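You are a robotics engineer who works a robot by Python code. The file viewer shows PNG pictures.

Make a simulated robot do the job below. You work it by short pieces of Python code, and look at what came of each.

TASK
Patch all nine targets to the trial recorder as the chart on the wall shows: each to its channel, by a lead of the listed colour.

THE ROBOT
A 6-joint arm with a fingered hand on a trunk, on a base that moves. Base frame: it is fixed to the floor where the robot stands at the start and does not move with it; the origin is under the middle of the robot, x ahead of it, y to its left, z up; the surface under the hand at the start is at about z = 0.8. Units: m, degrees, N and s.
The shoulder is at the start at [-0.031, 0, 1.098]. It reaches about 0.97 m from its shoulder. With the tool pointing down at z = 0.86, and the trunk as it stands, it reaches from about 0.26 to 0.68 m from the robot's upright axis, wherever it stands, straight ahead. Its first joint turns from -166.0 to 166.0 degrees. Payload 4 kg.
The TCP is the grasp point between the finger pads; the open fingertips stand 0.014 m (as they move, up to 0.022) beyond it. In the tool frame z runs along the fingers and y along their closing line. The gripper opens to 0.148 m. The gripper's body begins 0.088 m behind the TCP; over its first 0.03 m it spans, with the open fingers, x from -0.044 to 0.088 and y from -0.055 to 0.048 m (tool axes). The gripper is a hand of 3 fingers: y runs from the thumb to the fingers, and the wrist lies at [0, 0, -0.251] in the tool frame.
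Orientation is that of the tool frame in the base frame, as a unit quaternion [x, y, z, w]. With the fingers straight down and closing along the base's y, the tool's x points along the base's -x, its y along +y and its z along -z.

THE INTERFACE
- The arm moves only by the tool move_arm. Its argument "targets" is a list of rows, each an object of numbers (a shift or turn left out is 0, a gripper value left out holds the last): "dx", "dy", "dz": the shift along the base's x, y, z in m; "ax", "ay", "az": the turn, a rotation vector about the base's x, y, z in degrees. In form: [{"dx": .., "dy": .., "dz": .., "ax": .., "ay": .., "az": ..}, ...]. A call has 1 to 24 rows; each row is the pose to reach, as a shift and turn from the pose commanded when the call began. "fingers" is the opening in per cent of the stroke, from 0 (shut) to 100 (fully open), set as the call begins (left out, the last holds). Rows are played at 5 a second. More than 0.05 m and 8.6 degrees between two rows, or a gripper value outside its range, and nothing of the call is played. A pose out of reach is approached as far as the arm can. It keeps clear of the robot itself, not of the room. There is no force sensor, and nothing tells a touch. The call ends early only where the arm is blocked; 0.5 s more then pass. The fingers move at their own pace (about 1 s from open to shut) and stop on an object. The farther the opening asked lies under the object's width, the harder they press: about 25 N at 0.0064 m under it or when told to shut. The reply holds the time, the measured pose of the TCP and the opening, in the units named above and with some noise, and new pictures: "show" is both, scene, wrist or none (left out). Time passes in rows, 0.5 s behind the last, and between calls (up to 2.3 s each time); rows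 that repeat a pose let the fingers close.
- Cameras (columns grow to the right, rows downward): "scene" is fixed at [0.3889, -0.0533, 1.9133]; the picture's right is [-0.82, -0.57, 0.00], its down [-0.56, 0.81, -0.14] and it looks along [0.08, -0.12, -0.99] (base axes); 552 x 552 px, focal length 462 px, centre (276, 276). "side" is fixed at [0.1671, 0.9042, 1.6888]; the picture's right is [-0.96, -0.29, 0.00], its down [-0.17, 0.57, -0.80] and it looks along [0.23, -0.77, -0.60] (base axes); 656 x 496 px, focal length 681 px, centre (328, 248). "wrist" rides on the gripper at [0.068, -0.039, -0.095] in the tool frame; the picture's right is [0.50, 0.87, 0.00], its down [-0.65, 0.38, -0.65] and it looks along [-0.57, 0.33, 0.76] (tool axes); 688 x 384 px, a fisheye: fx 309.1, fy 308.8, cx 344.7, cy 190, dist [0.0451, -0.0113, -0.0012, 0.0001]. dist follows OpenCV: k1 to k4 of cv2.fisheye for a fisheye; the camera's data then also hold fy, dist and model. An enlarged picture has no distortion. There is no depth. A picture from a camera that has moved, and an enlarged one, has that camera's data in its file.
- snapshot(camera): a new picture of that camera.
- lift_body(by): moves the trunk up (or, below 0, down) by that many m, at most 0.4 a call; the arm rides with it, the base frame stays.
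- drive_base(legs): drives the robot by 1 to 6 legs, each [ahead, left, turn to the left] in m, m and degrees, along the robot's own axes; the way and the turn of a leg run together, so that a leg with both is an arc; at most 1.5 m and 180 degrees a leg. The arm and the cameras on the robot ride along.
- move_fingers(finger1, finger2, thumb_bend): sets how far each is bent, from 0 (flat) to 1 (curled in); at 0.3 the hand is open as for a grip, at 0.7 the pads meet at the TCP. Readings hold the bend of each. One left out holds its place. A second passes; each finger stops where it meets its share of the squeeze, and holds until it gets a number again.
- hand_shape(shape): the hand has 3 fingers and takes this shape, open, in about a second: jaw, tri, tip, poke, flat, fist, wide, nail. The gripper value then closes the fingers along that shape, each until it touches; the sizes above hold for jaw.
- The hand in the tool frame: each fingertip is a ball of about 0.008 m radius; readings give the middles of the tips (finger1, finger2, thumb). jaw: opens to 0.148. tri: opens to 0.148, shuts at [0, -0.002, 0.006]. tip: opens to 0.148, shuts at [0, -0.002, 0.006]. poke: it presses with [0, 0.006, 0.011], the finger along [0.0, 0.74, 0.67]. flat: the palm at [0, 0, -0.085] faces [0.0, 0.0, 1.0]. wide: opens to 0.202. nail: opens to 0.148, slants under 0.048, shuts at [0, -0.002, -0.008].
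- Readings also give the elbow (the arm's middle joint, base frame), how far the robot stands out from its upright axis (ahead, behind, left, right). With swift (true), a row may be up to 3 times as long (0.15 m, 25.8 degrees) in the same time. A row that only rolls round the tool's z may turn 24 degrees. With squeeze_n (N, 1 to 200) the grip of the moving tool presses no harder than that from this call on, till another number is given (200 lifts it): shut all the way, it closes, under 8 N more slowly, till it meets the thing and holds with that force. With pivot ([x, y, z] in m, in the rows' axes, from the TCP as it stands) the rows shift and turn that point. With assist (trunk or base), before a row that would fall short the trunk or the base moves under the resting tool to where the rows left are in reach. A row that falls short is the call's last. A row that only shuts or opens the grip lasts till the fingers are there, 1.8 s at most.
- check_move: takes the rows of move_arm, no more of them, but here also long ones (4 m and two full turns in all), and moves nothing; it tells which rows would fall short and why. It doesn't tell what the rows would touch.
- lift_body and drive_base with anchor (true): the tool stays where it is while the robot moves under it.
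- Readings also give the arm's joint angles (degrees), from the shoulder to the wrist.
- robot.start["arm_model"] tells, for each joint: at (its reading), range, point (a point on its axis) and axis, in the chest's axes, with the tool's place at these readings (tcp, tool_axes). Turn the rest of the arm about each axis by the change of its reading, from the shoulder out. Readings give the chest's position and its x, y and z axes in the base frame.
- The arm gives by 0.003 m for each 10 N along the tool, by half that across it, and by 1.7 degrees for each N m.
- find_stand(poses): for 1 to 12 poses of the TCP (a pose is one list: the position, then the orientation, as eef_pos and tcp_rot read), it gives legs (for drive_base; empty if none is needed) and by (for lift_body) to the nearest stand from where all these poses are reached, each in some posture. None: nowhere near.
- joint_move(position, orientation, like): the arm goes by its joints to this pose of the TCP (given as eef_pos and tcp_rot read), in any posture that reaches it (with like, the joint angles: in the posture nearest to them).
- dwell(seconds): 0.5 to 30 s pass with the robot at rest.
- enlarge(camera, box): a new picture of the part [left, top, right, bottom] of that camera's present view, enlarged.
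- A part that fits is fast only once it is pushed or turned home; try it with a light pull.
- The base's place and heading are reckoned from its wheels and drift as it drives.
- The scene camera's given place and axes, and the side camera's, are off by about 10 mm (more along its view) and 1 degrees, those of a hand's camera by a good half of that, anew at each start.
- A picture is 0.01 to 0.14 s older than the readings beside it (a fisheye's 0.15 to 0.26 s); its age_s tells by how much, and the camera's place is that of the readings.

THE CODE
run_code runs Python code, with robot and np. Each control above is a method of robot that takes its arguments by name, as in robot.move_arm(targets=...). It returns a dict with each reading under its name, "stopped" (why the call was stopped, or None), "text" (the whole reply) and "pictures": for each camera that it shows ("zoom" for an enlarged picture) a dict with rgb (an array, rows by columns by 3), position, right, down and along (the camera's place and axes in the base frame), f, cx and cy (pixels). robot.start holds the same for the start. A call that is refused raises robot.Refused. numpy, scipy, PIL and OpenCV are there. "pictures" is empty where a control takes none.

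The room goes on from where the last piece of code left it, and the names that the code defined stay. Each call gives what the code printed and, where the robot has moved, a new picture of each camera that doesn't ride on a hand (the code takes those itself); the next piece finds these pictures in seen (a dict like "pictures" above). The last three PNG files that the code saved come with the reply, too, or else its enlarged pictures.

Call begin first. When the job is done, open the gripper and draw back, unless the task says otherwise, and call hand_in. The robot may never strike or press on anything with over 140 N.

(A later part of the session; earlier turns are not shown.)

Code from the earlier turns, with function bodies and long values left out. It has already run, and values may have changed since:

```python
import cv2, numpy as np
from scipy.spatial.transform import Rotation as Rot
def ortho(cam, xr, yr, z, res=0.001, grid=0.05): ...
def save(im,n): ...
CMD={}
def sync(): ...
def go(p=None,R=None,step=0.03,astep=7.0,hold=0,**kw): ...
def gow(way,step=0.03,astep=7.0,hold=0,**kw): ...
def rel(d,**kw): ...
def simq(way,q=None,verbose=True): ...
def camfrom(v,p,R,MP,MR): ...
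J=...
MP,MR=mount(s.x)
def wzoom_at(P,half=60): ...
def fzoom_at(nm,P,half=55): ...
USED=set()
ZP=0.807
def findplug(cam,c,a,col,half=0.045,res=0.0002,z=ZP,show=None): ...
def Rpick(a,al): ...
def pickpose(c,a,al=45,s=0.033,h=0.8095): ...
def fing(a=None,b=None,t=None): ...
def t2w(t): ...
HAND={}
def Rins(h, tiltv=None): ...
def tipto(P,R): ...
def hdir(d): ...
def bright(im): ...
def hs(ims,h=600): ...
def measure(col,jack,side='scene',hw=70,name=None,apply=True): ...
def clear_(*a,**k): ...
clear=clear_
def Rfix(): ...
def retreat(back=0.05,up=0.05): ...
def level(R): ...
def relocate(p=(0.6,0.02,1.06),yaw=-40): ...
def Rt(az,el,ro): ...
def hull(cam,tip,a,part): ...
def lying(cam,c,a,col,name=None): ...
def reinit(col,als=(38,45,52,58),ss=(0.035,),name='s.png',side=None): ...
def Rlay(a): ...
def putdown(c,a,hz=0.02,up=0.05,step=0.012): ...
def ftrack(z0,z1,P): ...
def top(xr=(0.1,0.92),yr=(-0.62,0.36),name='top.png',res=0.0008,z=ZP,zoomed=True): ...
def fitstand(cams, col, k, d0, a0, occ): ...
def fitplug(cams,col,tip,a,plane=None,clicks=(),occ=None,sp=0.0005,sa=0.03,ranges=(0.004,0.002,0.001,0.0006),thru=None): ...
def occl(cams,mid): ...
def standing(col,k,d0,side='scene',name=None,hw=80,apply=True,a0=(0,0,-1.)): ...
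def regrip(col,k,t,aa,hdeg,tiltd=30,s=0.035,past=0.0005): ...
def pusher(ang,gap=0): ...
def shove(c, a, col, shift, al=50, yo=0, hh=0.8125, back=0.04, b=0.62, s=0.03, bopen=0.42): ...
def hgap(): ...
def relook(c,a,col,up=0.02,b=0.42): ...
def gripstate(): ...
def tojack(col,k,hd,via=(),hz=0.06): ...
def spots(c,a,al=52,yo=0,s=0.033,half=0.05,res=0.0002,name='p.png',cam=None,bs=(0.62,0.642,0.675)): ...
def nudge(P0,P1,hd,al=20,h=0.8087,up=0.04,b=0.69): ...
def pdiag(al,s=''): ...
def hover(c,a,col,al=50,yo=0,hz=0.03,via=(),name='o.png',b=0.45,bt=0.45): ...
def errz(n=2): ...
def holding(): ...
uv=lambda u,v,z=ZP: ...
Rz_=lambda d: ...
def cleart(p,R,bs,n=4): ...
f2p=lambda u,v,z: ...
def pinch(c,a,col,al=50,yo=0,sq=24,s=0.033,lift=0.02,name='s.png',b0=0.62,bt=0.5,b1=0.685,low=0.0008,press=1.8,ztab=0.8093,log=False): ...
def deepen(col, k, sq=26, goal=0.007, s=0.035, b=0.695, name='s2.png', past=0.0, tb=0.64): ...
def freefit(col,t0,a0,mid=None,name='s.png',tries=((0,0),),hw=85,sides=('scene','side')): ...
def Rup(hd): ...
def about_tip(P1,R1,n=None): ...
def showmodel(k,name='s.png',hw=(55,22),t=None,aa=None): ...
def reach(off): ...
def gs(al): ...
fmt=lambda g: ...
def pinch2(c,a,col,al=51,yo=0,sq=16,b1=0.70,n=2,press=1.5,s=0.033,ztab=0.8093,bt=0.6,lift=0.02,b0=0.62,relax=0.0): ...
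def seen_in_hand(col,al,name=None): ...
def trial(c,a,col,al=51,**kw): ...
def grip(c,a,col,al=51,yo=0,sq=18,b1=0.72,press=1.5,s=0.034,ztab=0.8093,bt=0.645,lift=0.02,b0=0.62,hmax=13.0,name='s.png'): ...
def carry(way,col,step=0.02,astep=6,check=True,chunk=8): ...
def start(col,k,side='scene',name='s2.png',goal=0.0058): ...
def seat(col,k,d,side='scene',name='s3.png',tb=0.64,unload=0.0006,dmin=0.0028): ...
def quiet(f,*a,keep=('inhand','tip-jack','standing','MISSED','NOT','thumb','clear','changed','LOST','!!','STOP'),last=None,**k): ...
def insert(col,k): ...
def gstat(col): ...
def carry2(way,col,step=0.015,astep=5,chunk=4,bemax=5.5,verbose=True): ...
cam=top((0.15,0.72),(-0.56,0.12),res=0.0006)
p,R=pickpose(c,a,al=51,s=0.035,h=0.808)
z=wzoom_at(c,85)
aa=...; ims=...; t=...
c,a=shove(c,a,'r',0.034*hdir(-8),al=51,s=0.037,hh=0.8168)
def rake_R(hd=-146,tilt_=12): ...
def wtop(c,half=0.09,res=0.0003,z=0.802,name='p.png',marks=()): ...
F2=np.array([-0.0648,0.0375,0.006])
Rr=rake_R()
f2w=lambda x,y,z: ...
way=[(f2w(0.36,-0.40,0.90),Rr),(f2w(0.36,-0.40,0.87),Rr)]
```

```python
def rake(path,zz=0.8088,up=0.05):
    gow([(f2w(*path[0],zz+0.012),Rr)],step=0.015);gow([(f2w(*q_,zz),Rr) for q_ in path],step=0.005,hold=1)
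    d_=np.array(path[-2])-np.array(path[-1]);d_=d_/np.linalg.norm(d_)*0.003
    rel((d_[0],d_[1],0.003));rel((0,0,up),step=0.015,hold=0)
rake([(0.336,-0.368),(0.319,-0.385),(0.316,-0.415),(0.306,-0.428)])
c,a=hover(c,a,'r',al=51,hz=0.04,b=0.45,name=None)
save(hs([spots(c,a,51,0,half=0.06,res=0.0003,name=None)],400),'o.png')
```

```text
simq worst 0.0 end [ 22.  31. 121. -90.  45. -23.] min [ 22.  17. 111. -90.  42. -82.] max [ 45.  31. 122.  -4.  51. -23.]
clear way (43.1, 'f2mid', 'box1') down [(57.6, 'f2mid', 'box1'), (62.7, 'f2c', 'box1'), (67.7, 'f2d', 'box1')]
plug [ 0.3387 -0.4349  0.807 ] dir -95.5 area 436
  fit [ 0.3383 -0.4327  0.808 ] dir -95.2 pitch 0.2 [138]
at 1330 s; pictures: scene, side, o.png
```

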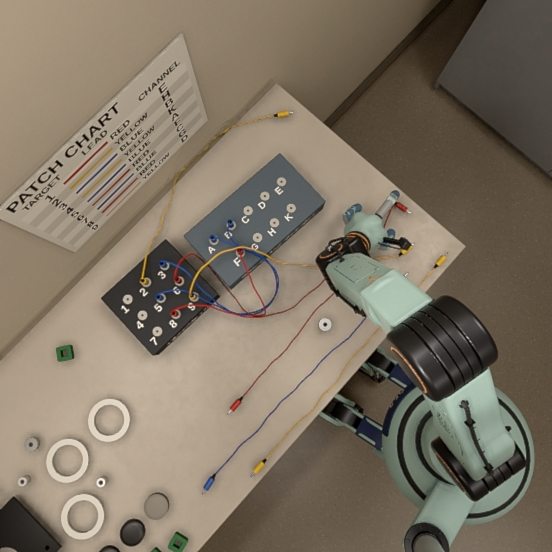

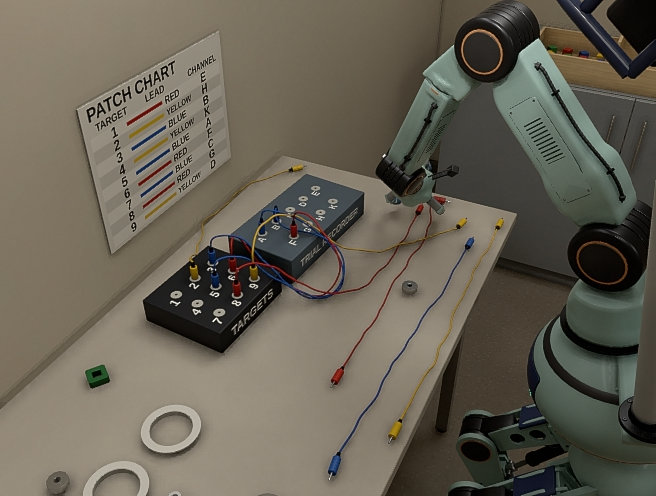

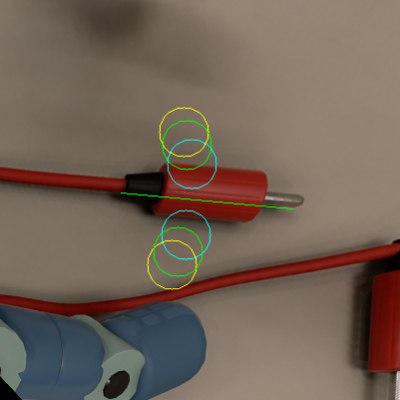

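```python
grip.__defaults__=(51,0,23,0.74,1.5,0.034,0.8093,0.645,0.02,0.62,13.0,None)
ok=grip(c,a,'r',b0=0.635)
k='G'
for hd in (-120,-130,-140,-150): R=Rins(hdir(hd));print(hd,[x for x in clear(tipto(J[k]-[0,0,0.005],R),R,0.61,0.645,n=12) if x[2]!='box1'][:3])
if ok:
    R=Rins(hdir(-132));p0=CMD['p'].copy()
    ok=carry2([(p0+[0.01,0.015,0.07],CMD['R']),((0.44,-0.34,0.93),Rpick(hdir(-112),10)),(tipto(J[k]+0.05*hdir(-115)+[0,0,0.04],R),R),(tipto(J[k]+0.02*hdir(-110)+[0,0,0.015],R),R)],'r',chunk=5)
save(bright(fzoom_at('scene',(0.5,-0.25,0.88),80)['rgb']),'w.png')
```

```text
down1.4  x 18.7 -15.6 u -0.7  1.0 f  1.8 -2.0 hg 17.3
  sq       x  9.1 -14.9 u  6.0  1.5 f  2.9  4.4 hg 12.2
  up       x  9.1 -15.2 u  6.0  0.9 f  2.9  4.7 hg 12.4
   inhand tip [  0.9 -16.7  34.9] alpha 50.2 skew 4.6 s 34.8 beyond 2.4 halfgap 12.2 n [69]
-120 [(34.3, 'f1tip', 'plugF'), (34.6, 'f2tip', 'plugB')]
-130 [(30.1, 'f1tip', 'plugF'), (33.6, 'f1tip', 'neckF'), (36.0, 'f1a', 'plugF')]
-140 [(25.9, 'f1tip', 'plugF'), (29.4, 'f1tip', 'neckF'), (31.3, 'f1a', 'plugF')]
-150 [(22.0, 'f1tip', 'plugF'), (25.4, 'f1tip', 'neckF'), (26.7, 'f1a', 'plugF')]
min clear (27.4, 'thtip', 'box1')
   [ 0.35 -0.41  0.91] al 49 sk 5 s 35.0 be 2.9 n 64 x  9.1 -15.2 u  5.9  0.8 f  3.0  4.8 hg 12.4
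   [ 0.4  -0.37  0.92] al 48 sk 5 s 35.1 be 3.0 n 63 x  9.1 -15.2 u  5.9  0.8 f  3.0  4.8 hg 12.4
   [ 0.45 -0.33  0.93] al 46 sk 6 s 35.3 be 3.6 n 63 x  9.1 -15.2 u  5.9  0.8 f  3.0  4.8 hg 12.4
   [ 0.48 -0.31  0.94] al 47 sk 4 s 35.0 be 2.9 n 64 x  9.1 -15.2 u  5.9  0.8 f  3.0  4.8 hg 12.4
   [ 0.52 -0.28  0.94] al 47 sk 3 s 34.9 be 2.7 n 62 x  9.1 -15.2 u  5.9  0.8 f  3.0  4.8 hg 12.4
   [ 0.53 -0.25  0.92] al 47 sk 4 s 34.9 be 2.8 n 64 x  9.1 -15.2 u  5.9  0.8 f  3.0  4.8 hg 12.4
at 1350 s; pictures: scene, side, w.png
```

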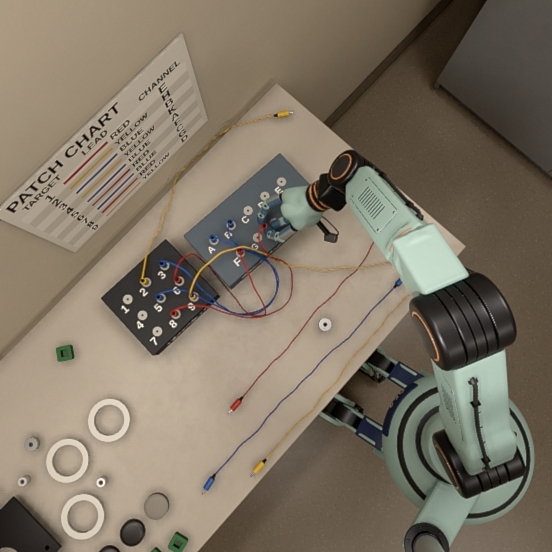

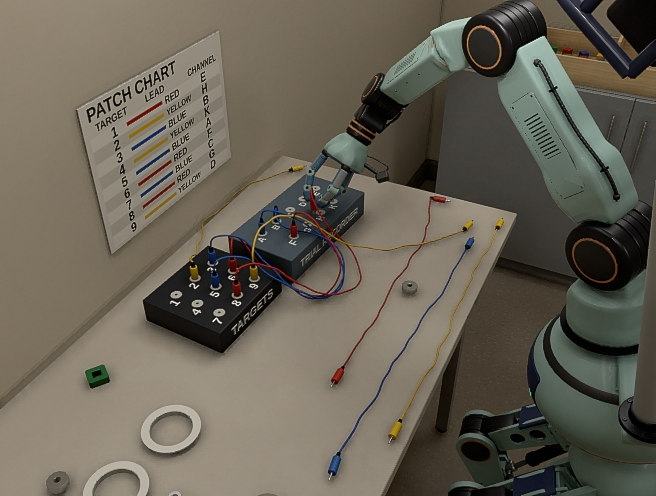

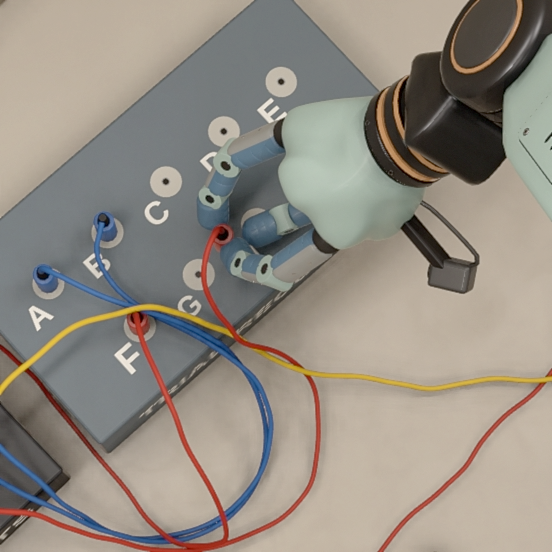

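```python
R=Rins(hdir(-128));go(tipto(J[k]+[0,0,0.013],R),R,step=0.008,astep=3,hold=3)
d=insert('r',k);print(d,USED)
```

```text
inhand tip [ -0.8 -17.2  36.2] alpha 48.8 skew 2.4 s 35.9 beyond 3.7 halfgap 12.2 n [49, 43]
  tip-jack [ 2.02 -2.61 10.44] lean [2.3 0.7]
inhand tip [ -1.9 -16.6  37.4] alpha 50.4 skew 0.6 s 36.5 beyond 4.0 halfgap 12.2 n [51, 44]
  tip-jack [2.47 0.45 1.98] lean [4.2 0.5]
clear [(8.4, 'thtip', 'box1'), (10.4, 'tha', 'box1'), (14.0, 'thdist', 'box1'), (15.1, 'thmid', 'box1')]
inhand tip [  0.  -17.7  35.7] alpha 47.0 skew 3.9 s 35.7 beyond 4.1 halfgap 12.2 n [59, 43]
  tip-jack [-2.69  0.12  3.45] lean [-4.8 -0.7]
inhand tip [ -1.3 -16.9  36.9] alpha 49.5 skew 1.5 s 36.2 beyond 4.0 halfgap 12.2 n [54, 37]
  tip-jack [1.82 0.04 2.01] lean [3.4 0.5]
ALIGN DOUBTFUL
None {'F', '3', 'B', '5', '2', 'A', '6', '8', '9'}
at 1357 s; pictures: scene, side, s.png
```

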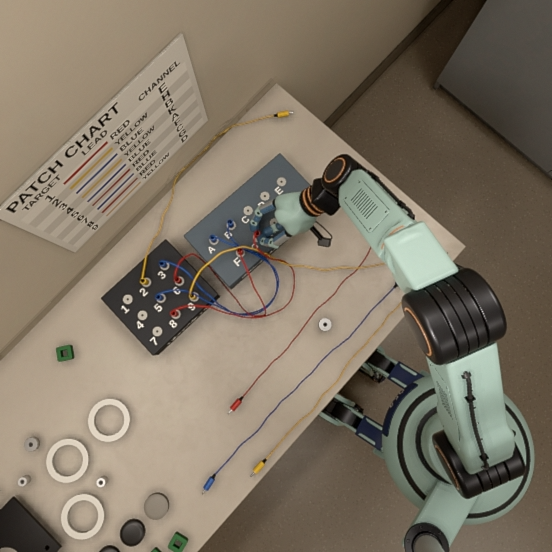

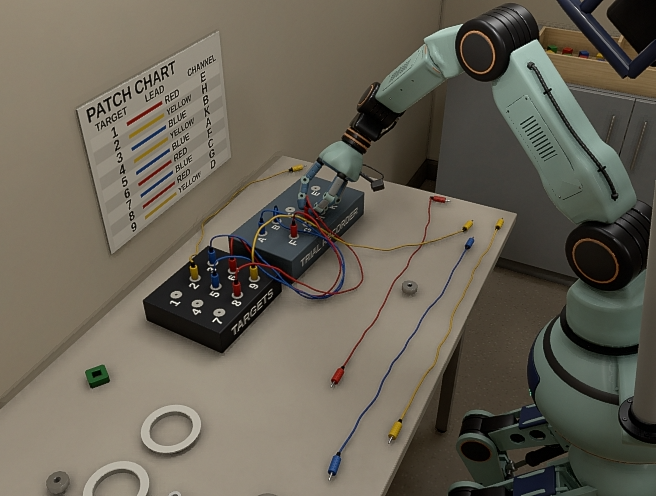

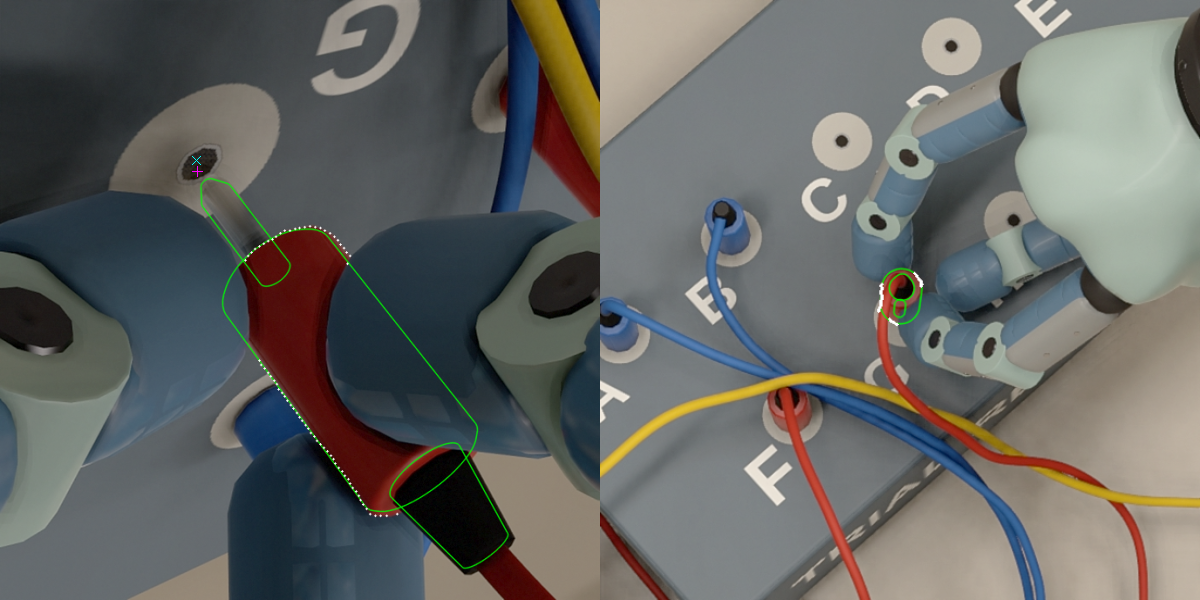

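```python
def align(col,k,side='scene',name='s.png',n=5):
    H=[]
    for i in range(n):
        hz=0.008 if i==0 and t2w(HAND['tip'])[2]-J[k][2]>0.009 else 0.0027
        R=Rfix();go(tipto(J[k]+[0,0,hz],R),R,step=0.006,astep=3,hold=3);im=measure(col,k,side)
        H.append(np.r_[HAND['tip'],HAND['a']]);m=np.mean(H[-3:],0);HAND['tip']=m[:3];HAND['a']=m[3:]/np.linalg.norm(m[3:])
        t=t2w(HAND['tip']);print('  averaged tip-jack',((t-J[k])*1000).round(2),'lean',np.degrees((CMD['R']@HAND['a'])[:2]).round(1))
        if i>0 and hz<0.005 and np.linalg.norm((t-J[k])[:2])<0.0005 and np.linalg.norm((CMD['R']@HAND['a'])[:2])<0.025: break
    if name: save(im,name)
    return im
HAND['tip']=np.array([-0.0007,-0.0172,0.0363]);HAND['a']=np.array([np.sin(np.radians(2.7)),-np.cos(np.radians(48.3)),np.sin(np.radians(48.3))]);HAND['a']/=np.linalg.norm(HAND['a'])
quiet(align,'r',k,side=['scene','side']);
```

```text
inhand tip [ -0.1 -17.5  35.9] alpha 47.9 skew 3.3 s 35.8 beyond 3.9 halfgap 12.2 n [58, 34, 77]
  tip-jack [-0.33  0.25  3.12] lean [-0.6  0.1]
  averaged tip-jack [-0.33  0.25  3.12] lean [-0.6  0.1]
inhand tip [  0.  -17.4  35.8] alpha 47.8 skew 3.5 s 35.7 beyond 3.9 halfgap 12.2 n [58, 39, 77]
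  tip-jack [0.08 0.02 2.03] lean [-0.1 -0. ]
  averaged tip-jack [0.14 0.   1.99] lean [-0.  -0.1]
at 1359 s; pictures: scene, side, s.png
```

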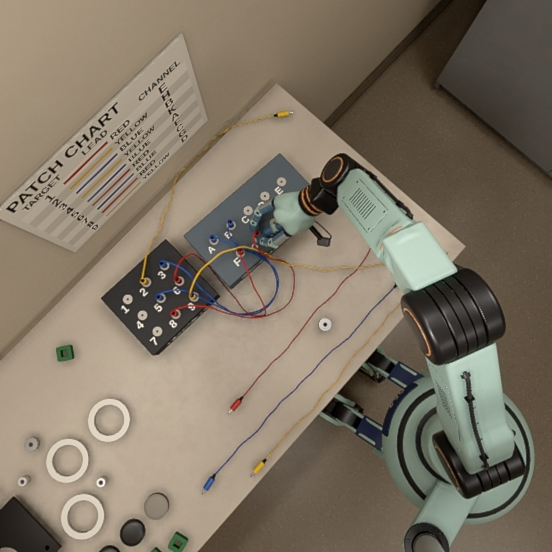

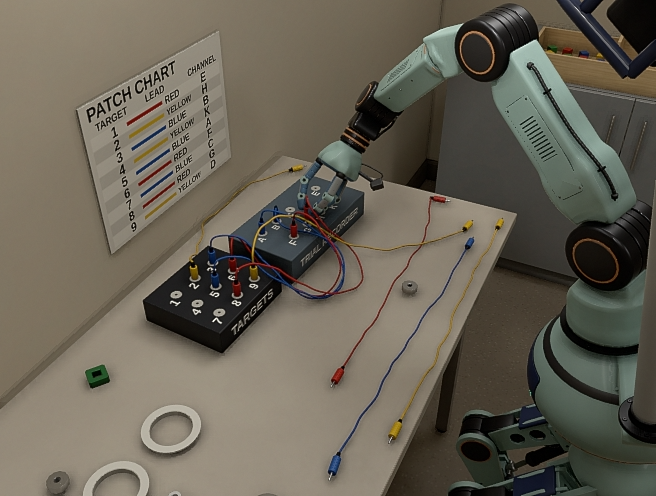

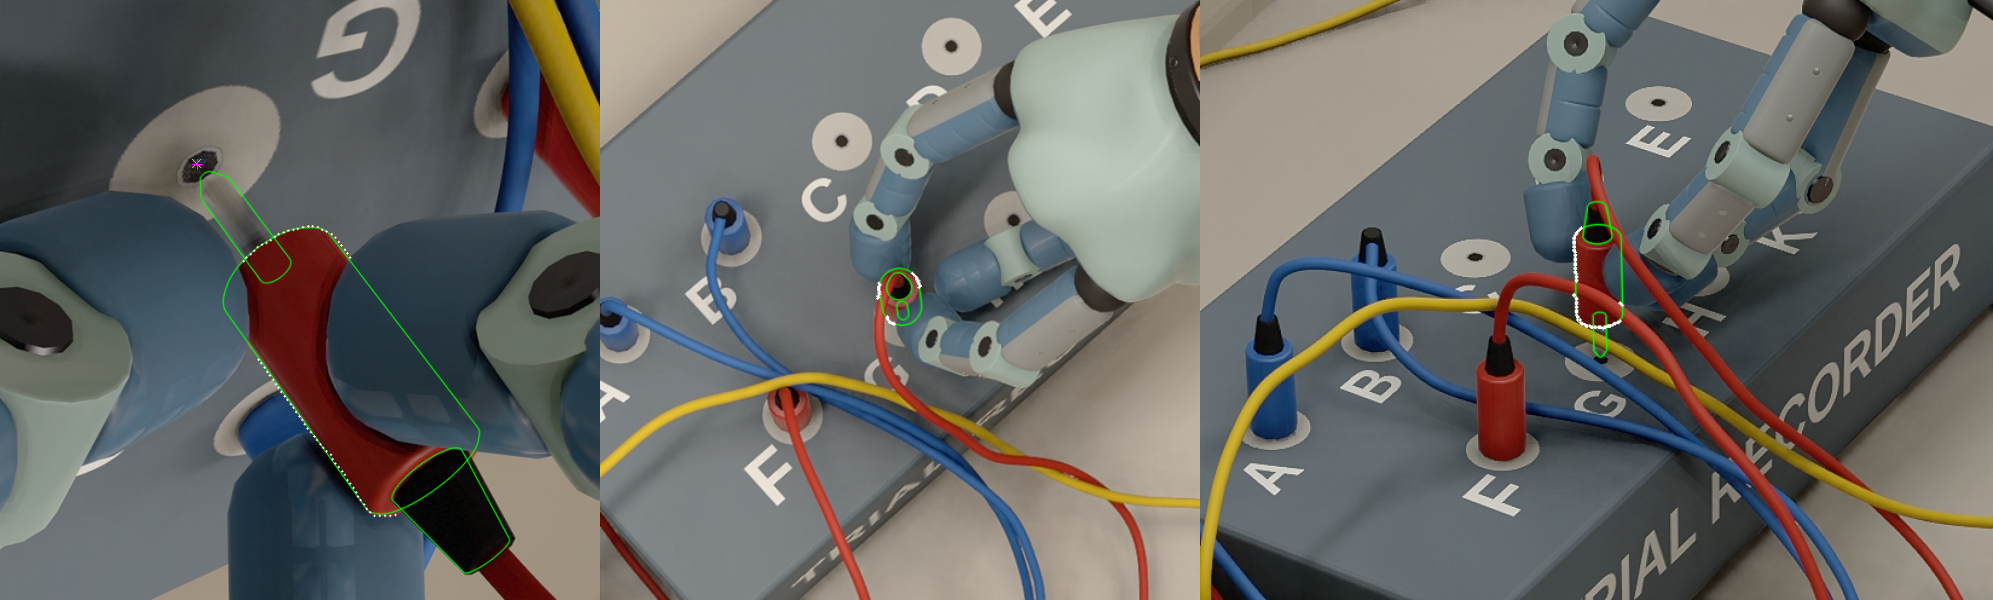

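```python
def insert(col,k,side='scene',skip=False):
    if not skip:
        im=quiet(measure,col,k,side,last=2)
        im=quiet(align,col,k,side,name=None,last=3)
        t=t2w(HAND['tip'])
        if np.linalg.norm((t-J[k])[:2])>0.001 or HAND['npts'][0]<35: print('ALIGN DOUBTFUL');save(hs([im],450),'s.png');return None
    d=quiet(start,col,k,side,name='s3.png',last=4)
    if d is None or d<0.003: return None
    return quiet(seat,col,k,d,name='s3.png')
d=insert('r',k,['scene','side'],skip=True);print(d,USED)
```

```text
inhand tip [ -0.2 -16.   35.6] alpha 48.1 skew 3.1 s 35.2 beyond 4.0 halfgap 11.3 n [61, 31, 50]
  tip-jack [ 0.17  0.01 -4.82] lean [0.5 0. ]
inhand tip [ -0.1 -16.3  35.5] alpha 47.7 skew 3.0 s 35.2 beyond 3.9 halfgap 11.3 n [64, 29, 60]
  tip-jack [ 0.24  0.02 -6.86] lean [ 0.3 -0.4]
standing G depth 6.94 tip off [-0.01  0.04] lean [-0.5 -1.4] [77, 125]
clear push [(11.0, 'thtip', 'box1'), (13.5, 'tha', 'box1'), (17.5, 'thdist', 'box1')]
standing G depth 10.91 tip off [-0.07  0.19] lean [-0.4  0.4] [48, 20]
standing G depth 13.94 tip off [0.12 0.2 ] lean [ 0.9 -0.2] [66, 21]
standing G depth 13.67 tip off [-0.05 -0.07] lean [ 0.6 -0. ] [137, 110]
0.013669771985166723 {'F', '3', 'B', 'G', '5', '2', 'A', '6', '8', '9'}
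at 1378 s; pictures: scene, side, s3.png
```

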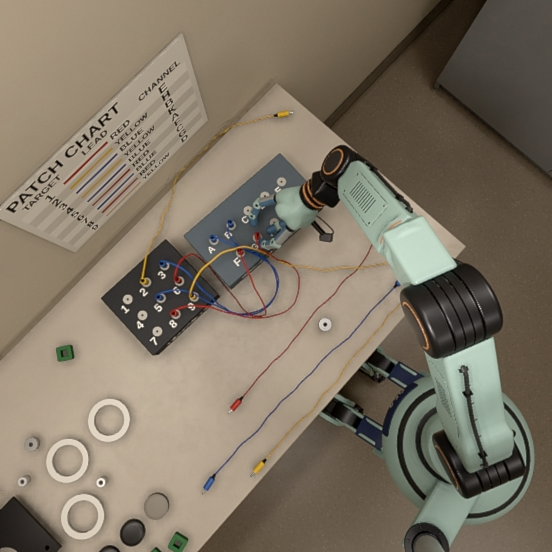

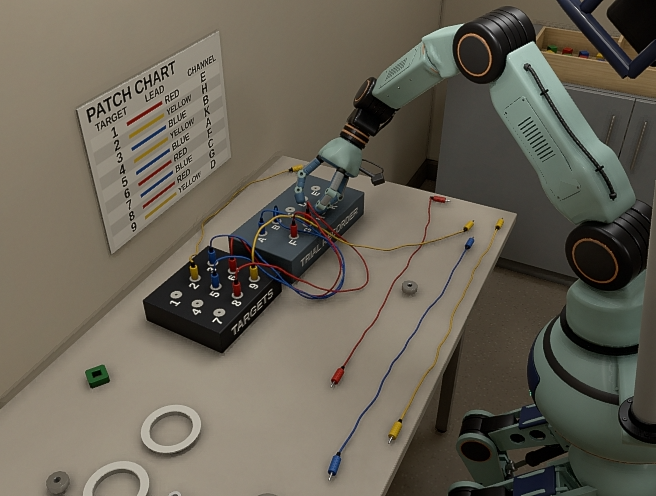

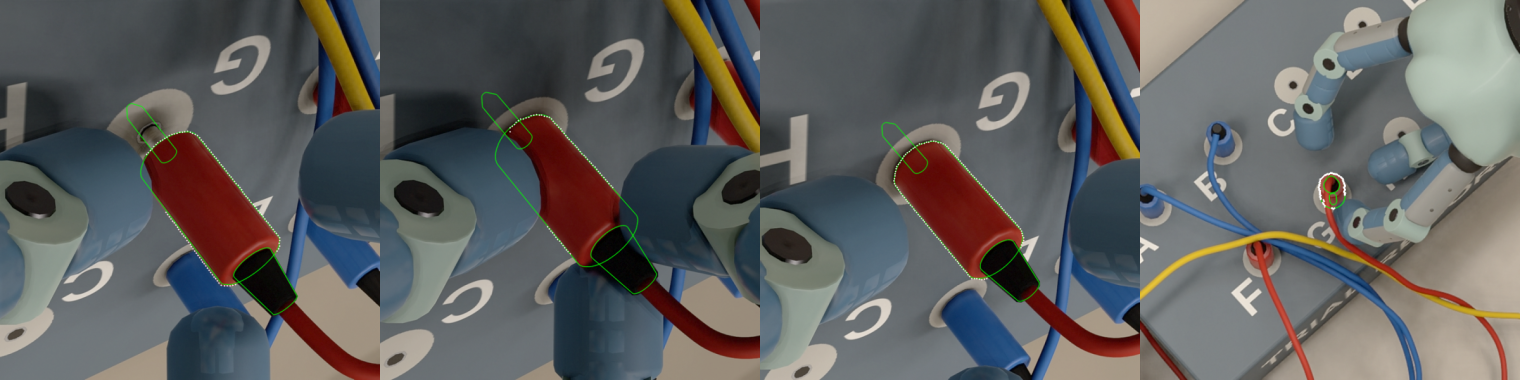

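```python
rel(hdir(-110)*0.06+[0,0,0.03],step=0.015,hold=0)
gow([((0.46,-0.36,1.02),Rpick(hdir(-135),-15)),((0.45,-0.1,1.13),Rpick(hdir(175),0)),((0.42,0.25,1.08),Rpick(hdir(110),10))],hold=1);sync()
c=np.array([0.333,0.29,ZP]);a=hdir(80)
c,a=hover(c,a,'b',al=51,hz=0.04,b=0.45,name=None)
save(hs([spots(c,a,51,0,half=0.06,res=0.0003,name=None)],400),'o.png')
ok=grip(c,a,'b')
```

```text
simq worst 0.0 end [-27.  29. 130. 120.  41.  10.] min [-34.  10.  86.  11.  31.  10.] max [-27.  29. 131. 120.  65. 104.]
clear way (214.8, 'f1mid', 'box0') down [(200.8, 'cam', 'box0'), (213.3, 'wr3', 'gear'), (232.0, 'camarm', 'box0')]
plug [0.3339 0.2987 0.807 ] dir 90.0 area 394
  fit [0.3334 0.2971 0.8055] dir 88.3 pitch 2.9 [138]
  down1.8  x 16.6 -16.6 u -0.5 -0.8 f -1.3  0.3 hg 16.6
  sq       x 13.1 -13.2 u  1.9  2.5 f  1.9  2.7 hg 13.2
  sq       x 12.1 -12.4 u  4.9  5.1 f  3.7  3.4 hg 12.3
  up       x 12.1 -12.4 u  4.9  5.1 f  3.7  3.4 hg 12.3
   inhand tip [  0.1 -17.5  33.2] alpha 48.0 skew 0.4 s 34.0 beyond 3.5 halfgap 12.2 n [63]
at 1401 s; pictures: scene, side, o.png
```

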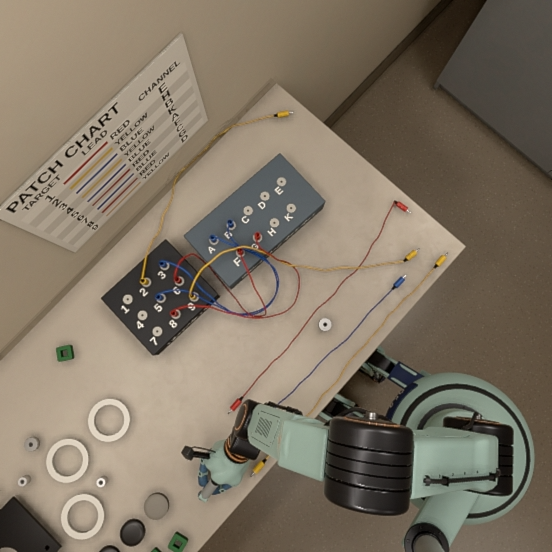

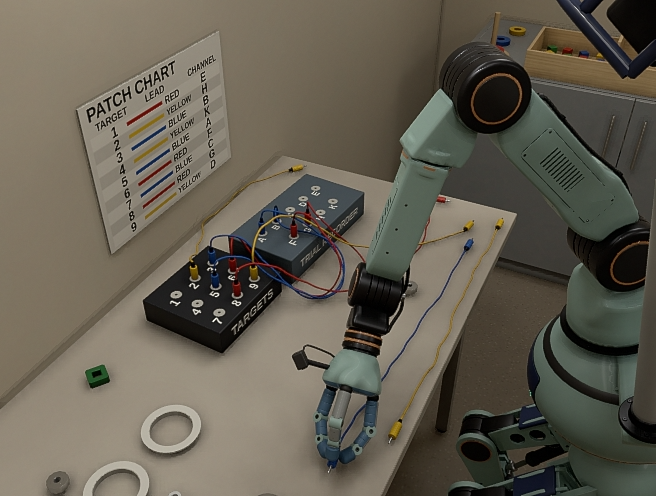

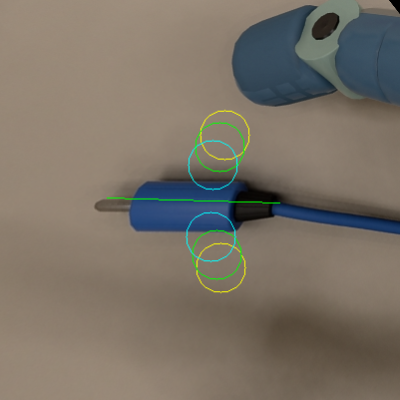

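```python
def release_down():
    p,R=HAND['pick'];go(p+[0,0,0.003],R,step=0.005,hold=1);fing(0.63,0.63);rel((0,0,0.005),hold=0);rel((0,0,0.015),hold=0)
def goodgrip(c,a,col,bemax=2.6,tries=3,first=True,b=0.45,**kw):
    for i in range(tries):
        if i or not first: c,a=quiet(relook,c,a,col,up=0.02,b=b,keep=('fit',))
        ok=grip(c,a,col,**kw)
        if ok:
            g=gstat(col);gg=gs(50)
            if g['be']<=bemax and abs(gg[2]-gg[3])<3 and gg[6]<13.3: return True,c,a
            if i==tries-1: return False,c,a
            release_down()
    return False,c,a
release_down()
ok,c,a=goodgrip(c,a,'b',first=False,hmax=13.3,press=1.8);print(ok)
```

```text
fit [0.3346 0.2995 0.8066] dir 86.2 pitch 0.4 [137]
  down1.5  x 16.1 -15.6 u -0.6 -0.8 f -0.1 -0.8 hg 15.9
  sq       x 13.3 -11.7 u  1.5  3.4 f  2.1  2.3 hg 12.5
  up       x 13.1 -13.2 u  1.9  2.8 f  1.3  2.3 hg 13.2
   inhand tip [  0.4 -14.9  33.5] alpha 48.5 skew 0.6 s 34.4 beyond 2.8 halfgap 13.2 n [70]
  fit [0.3367 0.301  0.807 ] dir 86.0 pitch 0.3 [135]
  down1.2  x 15.5 -16.9 u -1.2 -1.4 f -1.0 -1.6 hg 16.2
  sq       x 11.4 -12.8 u  3.0  2.6 f  2.5  1.9 hg 12.1
  up       x 11.4 -12.6 u  3.0  1.9 f  2.5  2.9 hg 12.0
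   inhand tip [ -0.3 -14.8  35.4] alpha 50.2 skew 0.5 s 34.8 beyond 3.1 halfgap 12.0 n [74]
  fit [0.336  0.3041 0.8068] dir 86.5 pitch 0.4 [136]
  down2.0  x 15.8 -17.2 u -0.9 -1.9 f -0.8 -0.7 hg 16.5
  sq       x 10.7 -14.5 u  4.4  1.1 f  1.4  2.0 hg 12.7
  up       x 10.7 -14.5 u  4.4  1.1 f  1.4  2.0 hg 12.7
   inhand tip [ -0.1 -15.3  34.6] alpha 49.5 skew 2.8 s 35.6 beyond 3.0 halfgap 12.6 n [74]
False
at 1450 s; pictures: scene, side, o.png
```

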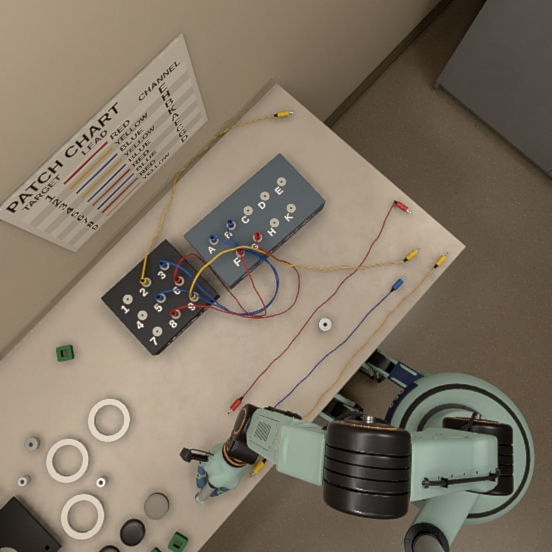

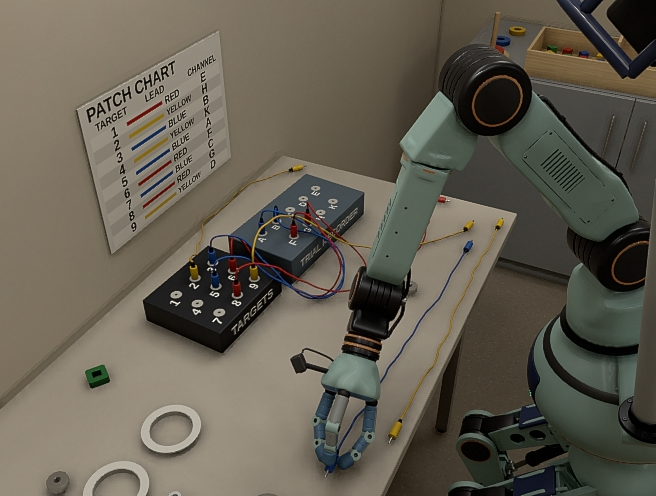

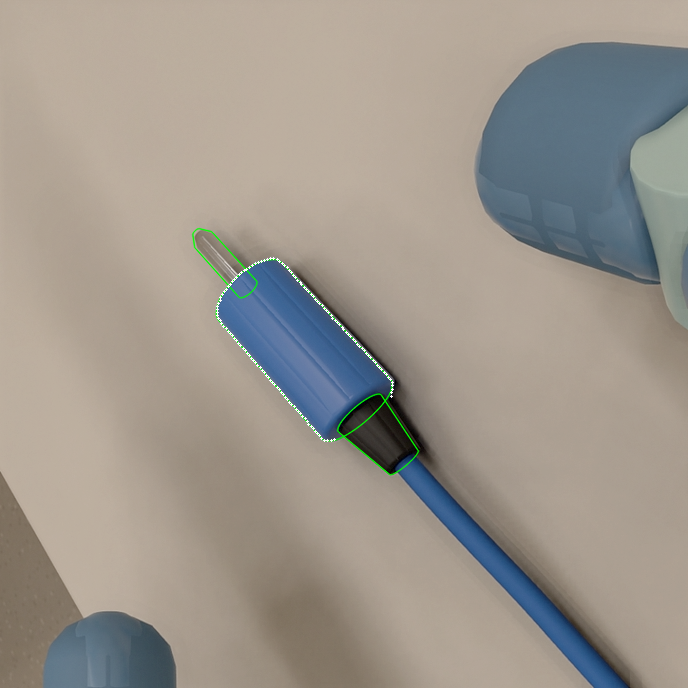

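```python
R0_=CMD['R'];p0=CMD['p'].copy()
ok=carry2([(p0+[0.005,-0.025,0.10],R0_),((0.35,0.16,1.10),R0_),((0.345,0.03,1.22),R0_),((0.34,-0.02,1.25),R0_)],'b',chunk=6,step=0.016)
save(bright(fzoom_at('side',(0.3,-0.15,0.9),120)['rgb']),'w.png')
```

```text
min clear (214.8, 'cam', 'box0')
   [0.34 0.28 0.92] al 48 sk 3 s 35.6 be 3.2 n 68 x 10.7 -14.5 u  4.4  1.0 f  1.5  2.0 hg 12.7
   [0.34 0.23 1.  ] al 47 sk 3 s 35.3 be 2.9 n 71 x 10.7 -14.5 u  4.4  1.0 f  1.5  2.0 hg 12.7
   [0.35 0.18 1.08] al 46 sk 3 s 35.4 be 3.0 n 71 x 10.7 -14.5 u  4.4  1.0 f  1.5  2.0 hg 12.7
   [0.35 0.12 1.14] al 45 sk 3 s 35.4 be 3.2 n 67 x 10.7 -14.5 u  4.4  1.0 f  1.5  2.0 hg 12.7
   [0.35 0.05 1.2 ] al 44 sk 3 s 35.5 be 3.6 n 65 x 10.7 -14.5 u  4.4  1.0 f  1.5  2.0 hg 12.7
   [ 0.34 -0.02  1.25] al 43 sk 3 s 35.4 be 3.7 n 67 x 10.7 -14.5 u  4.4  1.0 f  1.5  2.0 hg 12.7
at 1462 s; pictures: scene, side, w.png
```

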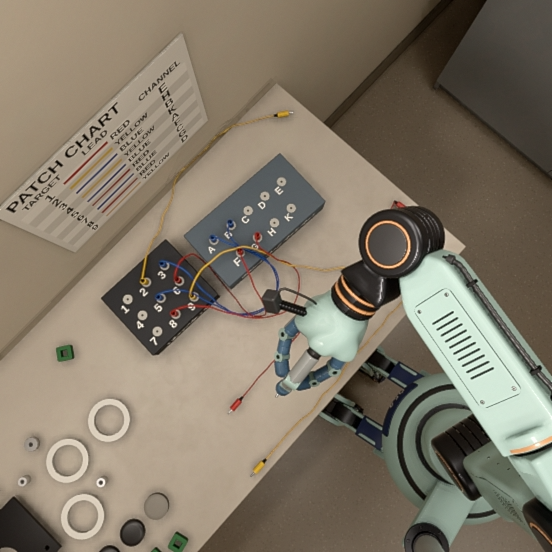

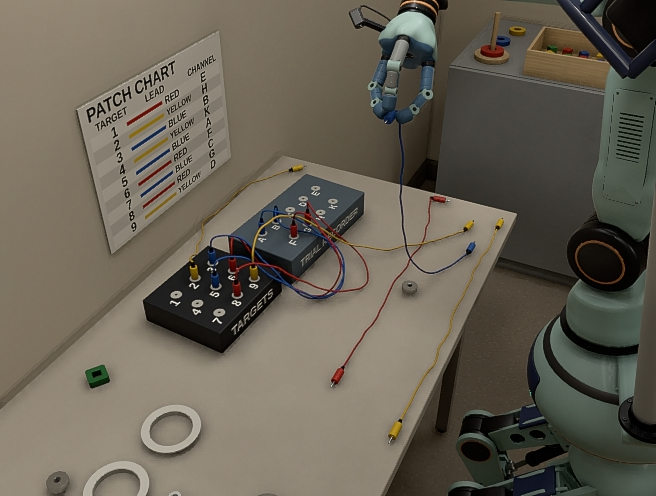

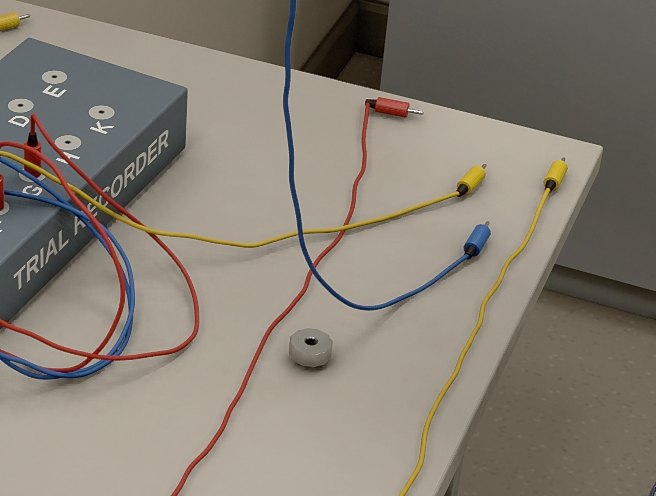

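```python
k='7';R=Rins(hdir(135))
ok=carry2([((0.44,-0.05,1.225),Rpick(hdir(90),45)),((0.51,-0.01,1.15),Rpick(hdir(105),15)),((0.56,0.06,1.03),Rpick(hdir(125),-25)),(tipto(J[k]+0.025*hdir(130)+[0,0,0.06],R),R),(tipto(J[k]+[0,0,0.016],R),R)],'b',chunk=6,step=0.016)
save(fzoom_at('scene',(0.38,-0.18,0.83),100)['rgb'],'w.png')
if ok: d=insert('b',k);print(d,USED)
```

```text
min clear (24.8, 'thtip', 'box0')
   [ 0.43 -0.05  1.23] al 42 sk 3 s 35.3 be 3.7 n 66 x 10.7 -14.5 u  4.4  1.0 f  1.5  2.0 hg 12.7
   [ 0.49 -0.02  1.17] al 41 sk 3 s 35.0 be 3.2 n 72 x 10.7 -14.5 u  4.4  1.0 f  1.5  2.0 hg 12.7
   [0.53 0.02 1.1 ] al 42 sk 2 s 34.9 be 2.9 n 73 x 10.7 -14.5 u  4.4  1.0 f  1.5  2.0 hg 12.7
   [0.56 0.06 1.03] al 43 sk 2 s 35.2 be 3.2 n 75 x 10.7 -14.5 u  4.4  1.0 f  1.5  2.0 hg 12.7
   [0.59 0.1  0.96] al 45 sk 1 s 35.0 be 2.3 n 74 x 11.2 -14.5 u  3.2  1.0 f  1.8  2.0 hg 12.9
   [0.61 0.08 0.9 ] al 44 sk 2 s 35.0 be 2.4 n 74 x 11.2 -14.5 u  3.2  1.0 f  1.8  2.0 hg 12.9
inhand tip [ -0.8 -17.   33.4] alpha 45.2 skew 1.4 s 35.5 beyond 3.0 halfgap 12.8 n [72, 48]
  tip-jack [ 0.11 -2.09 15.38] lean [ 0.8 -3.3]
inhand tip [ -0.6 -17.   33. ] alpha 45.0 skew 1.3 s 35.2 beyond 2.9 halfgap 12.8 n [72, 39]
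  tip-jack [-0.29  0.43  2.56] lean [-0.   0.3]
  averaged tip-jack [-0.25  0.51  2.56] lean [0.1 0.4]
inhand tip [ -0.5 -15.3  32.5] alpha 44.6 skew 1.8 s 34.3 beyond 3.6 halfgap 12.5 n [71, 33]
  tip-jack [ 0.24 -0.22 -4.82] lean [0.1 0.9]
inhand tip [ -0.9 -15.6  31.7] alpha 43.6 skew 0.6 s 33.9 beyond 3.4 halfgap 12.5 n [67, 53]
  tip-jack [ 0.18 -0.08 -6.99] lean [-1.4  0.6]
standing 7 depth 7.03 tip off [ 0.11 -0.13] lean [-1.1  0.8] [119, 48]
clear push [(10.1, 'thtip', 'box0'), (12.1, 'tha', 'box0'), (15.6, 'thdist', 'box0')]
standing 7 depth 11.71 tip off [ 0.4  -0.53] lean [ 2.5 -2.5] [59, 14]
standing 7 depth 13.30 tip off [-0.83  2.85] lean [-1.9 12.4] [21, 11]
standing 7 depth 13.67 tip off [ 0.05 -0.32] lean [ 0.6 -1.5] [132, 66]
0.01366885320493827 {'F', '3', 'B', 'G', '5', '2', 'A', '7', '6', '8', '9'}
at 1497 s; pictures: scene, side, w.png, s3.png
```

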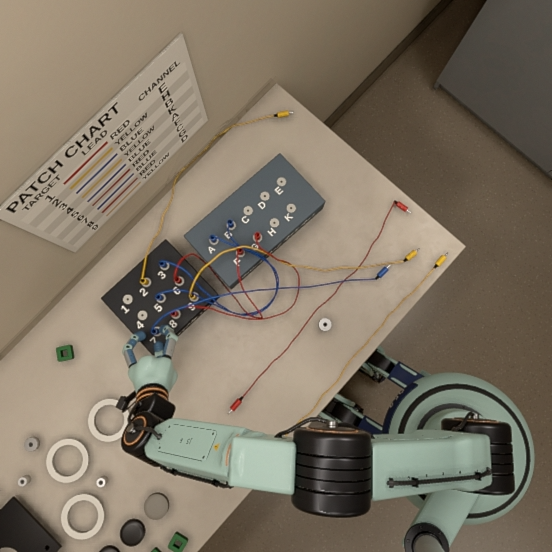

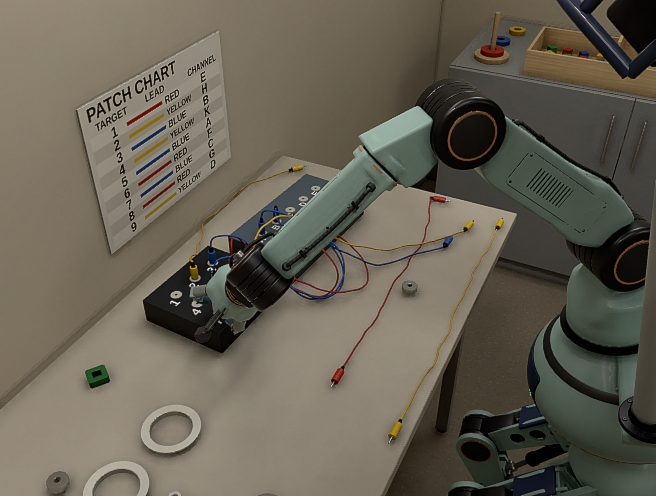

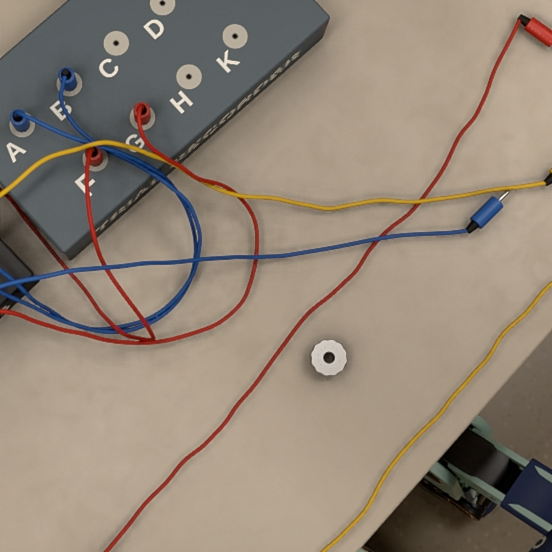

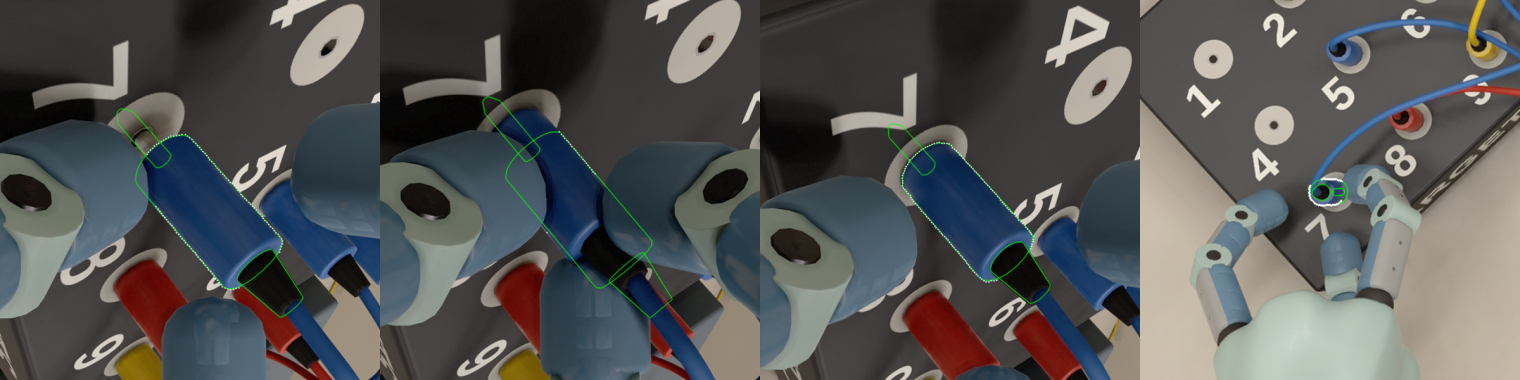

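```python
retreat(0.06,0.07);gow([((0.45,0.16,1.08),Rpick(hdir(130),0))],hold=2);sync()
cam=top((0.15,0.45),(-0.52,-0.1),res=0.0006)
c,a=findplug(cam,(0.25,-0.31),hdir(-80),'b')
```

```text
plug [ 0.2555 -0.3295  0.807 ] dir -103.1 area 326
at 1501 s; pictures: scene, side, top.png
```

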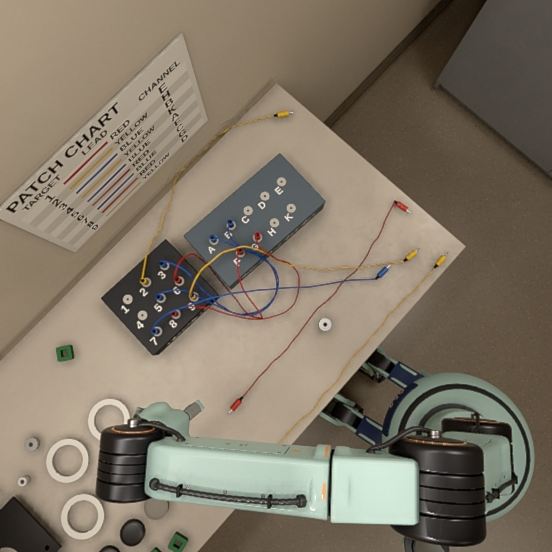

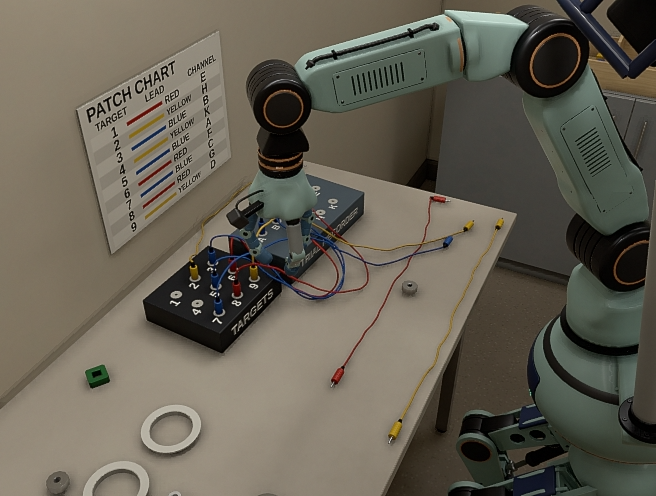

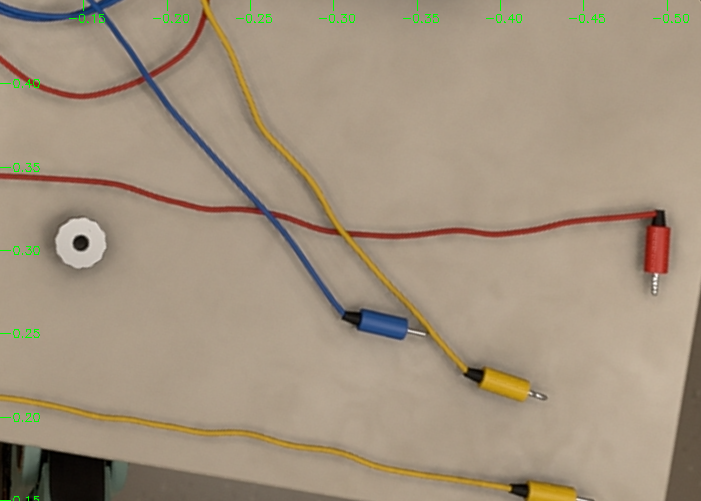

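```python
c,a=hover(c,a,'b',al=51,hz=0.04,b=0.45,name=None,via=[((0.42,0.0,1.12),Rpick(hdir(165),0)),((0.36,-0.28,1.06),Rpick(hdir(-125),15))])
im=spots(c,a,51,0,half=0.06,res=0.0003,name=None)
ok=grip(c,a,'b',b0=0.638,hmax=13.3,press=1.7,name='s.png');save(im,'o.png')
```

```text
simq worst 0.0 end [  9.  26. 136. -80.  50.  -9.] min [-27.  -0.  81. -80.  50. -73.] max [ 22.  26. 137.  -2.  80.  71.]
clear way (101.7, 'palm', 'gear') down [(71.3, 'palm', 'gear'), (76.2, 'wr1', 'gear'), (81.6, 'f2base', 'gear')]
plug [ 0.2557 -0.329   0.807 ] dir -103.2 area 410
  fit [ 0.2555 -0.3268  0.8079] dir -103.3 pitch 0.3 [135]
  down0.8  x 16.7 -15.8 u  0.0 -0.9 f -1.3 -1.3 hg 16.3
  sq       x 13.3 -13.1 u  1.0  1.5 f  1.5  1.1 hg 13.2
  up       x 13.3 -13.1 u  1.0  1.5 f  1.5  1.1 hg 13.2
   inhand tip [  1.  -12.5  36. ] alpha 52.5 skew 0.9 s 35.5 beyond 2.7 halfgap 13.2 n [88]
at 1519 s; pictures: scene, side, s.png, o.png
```

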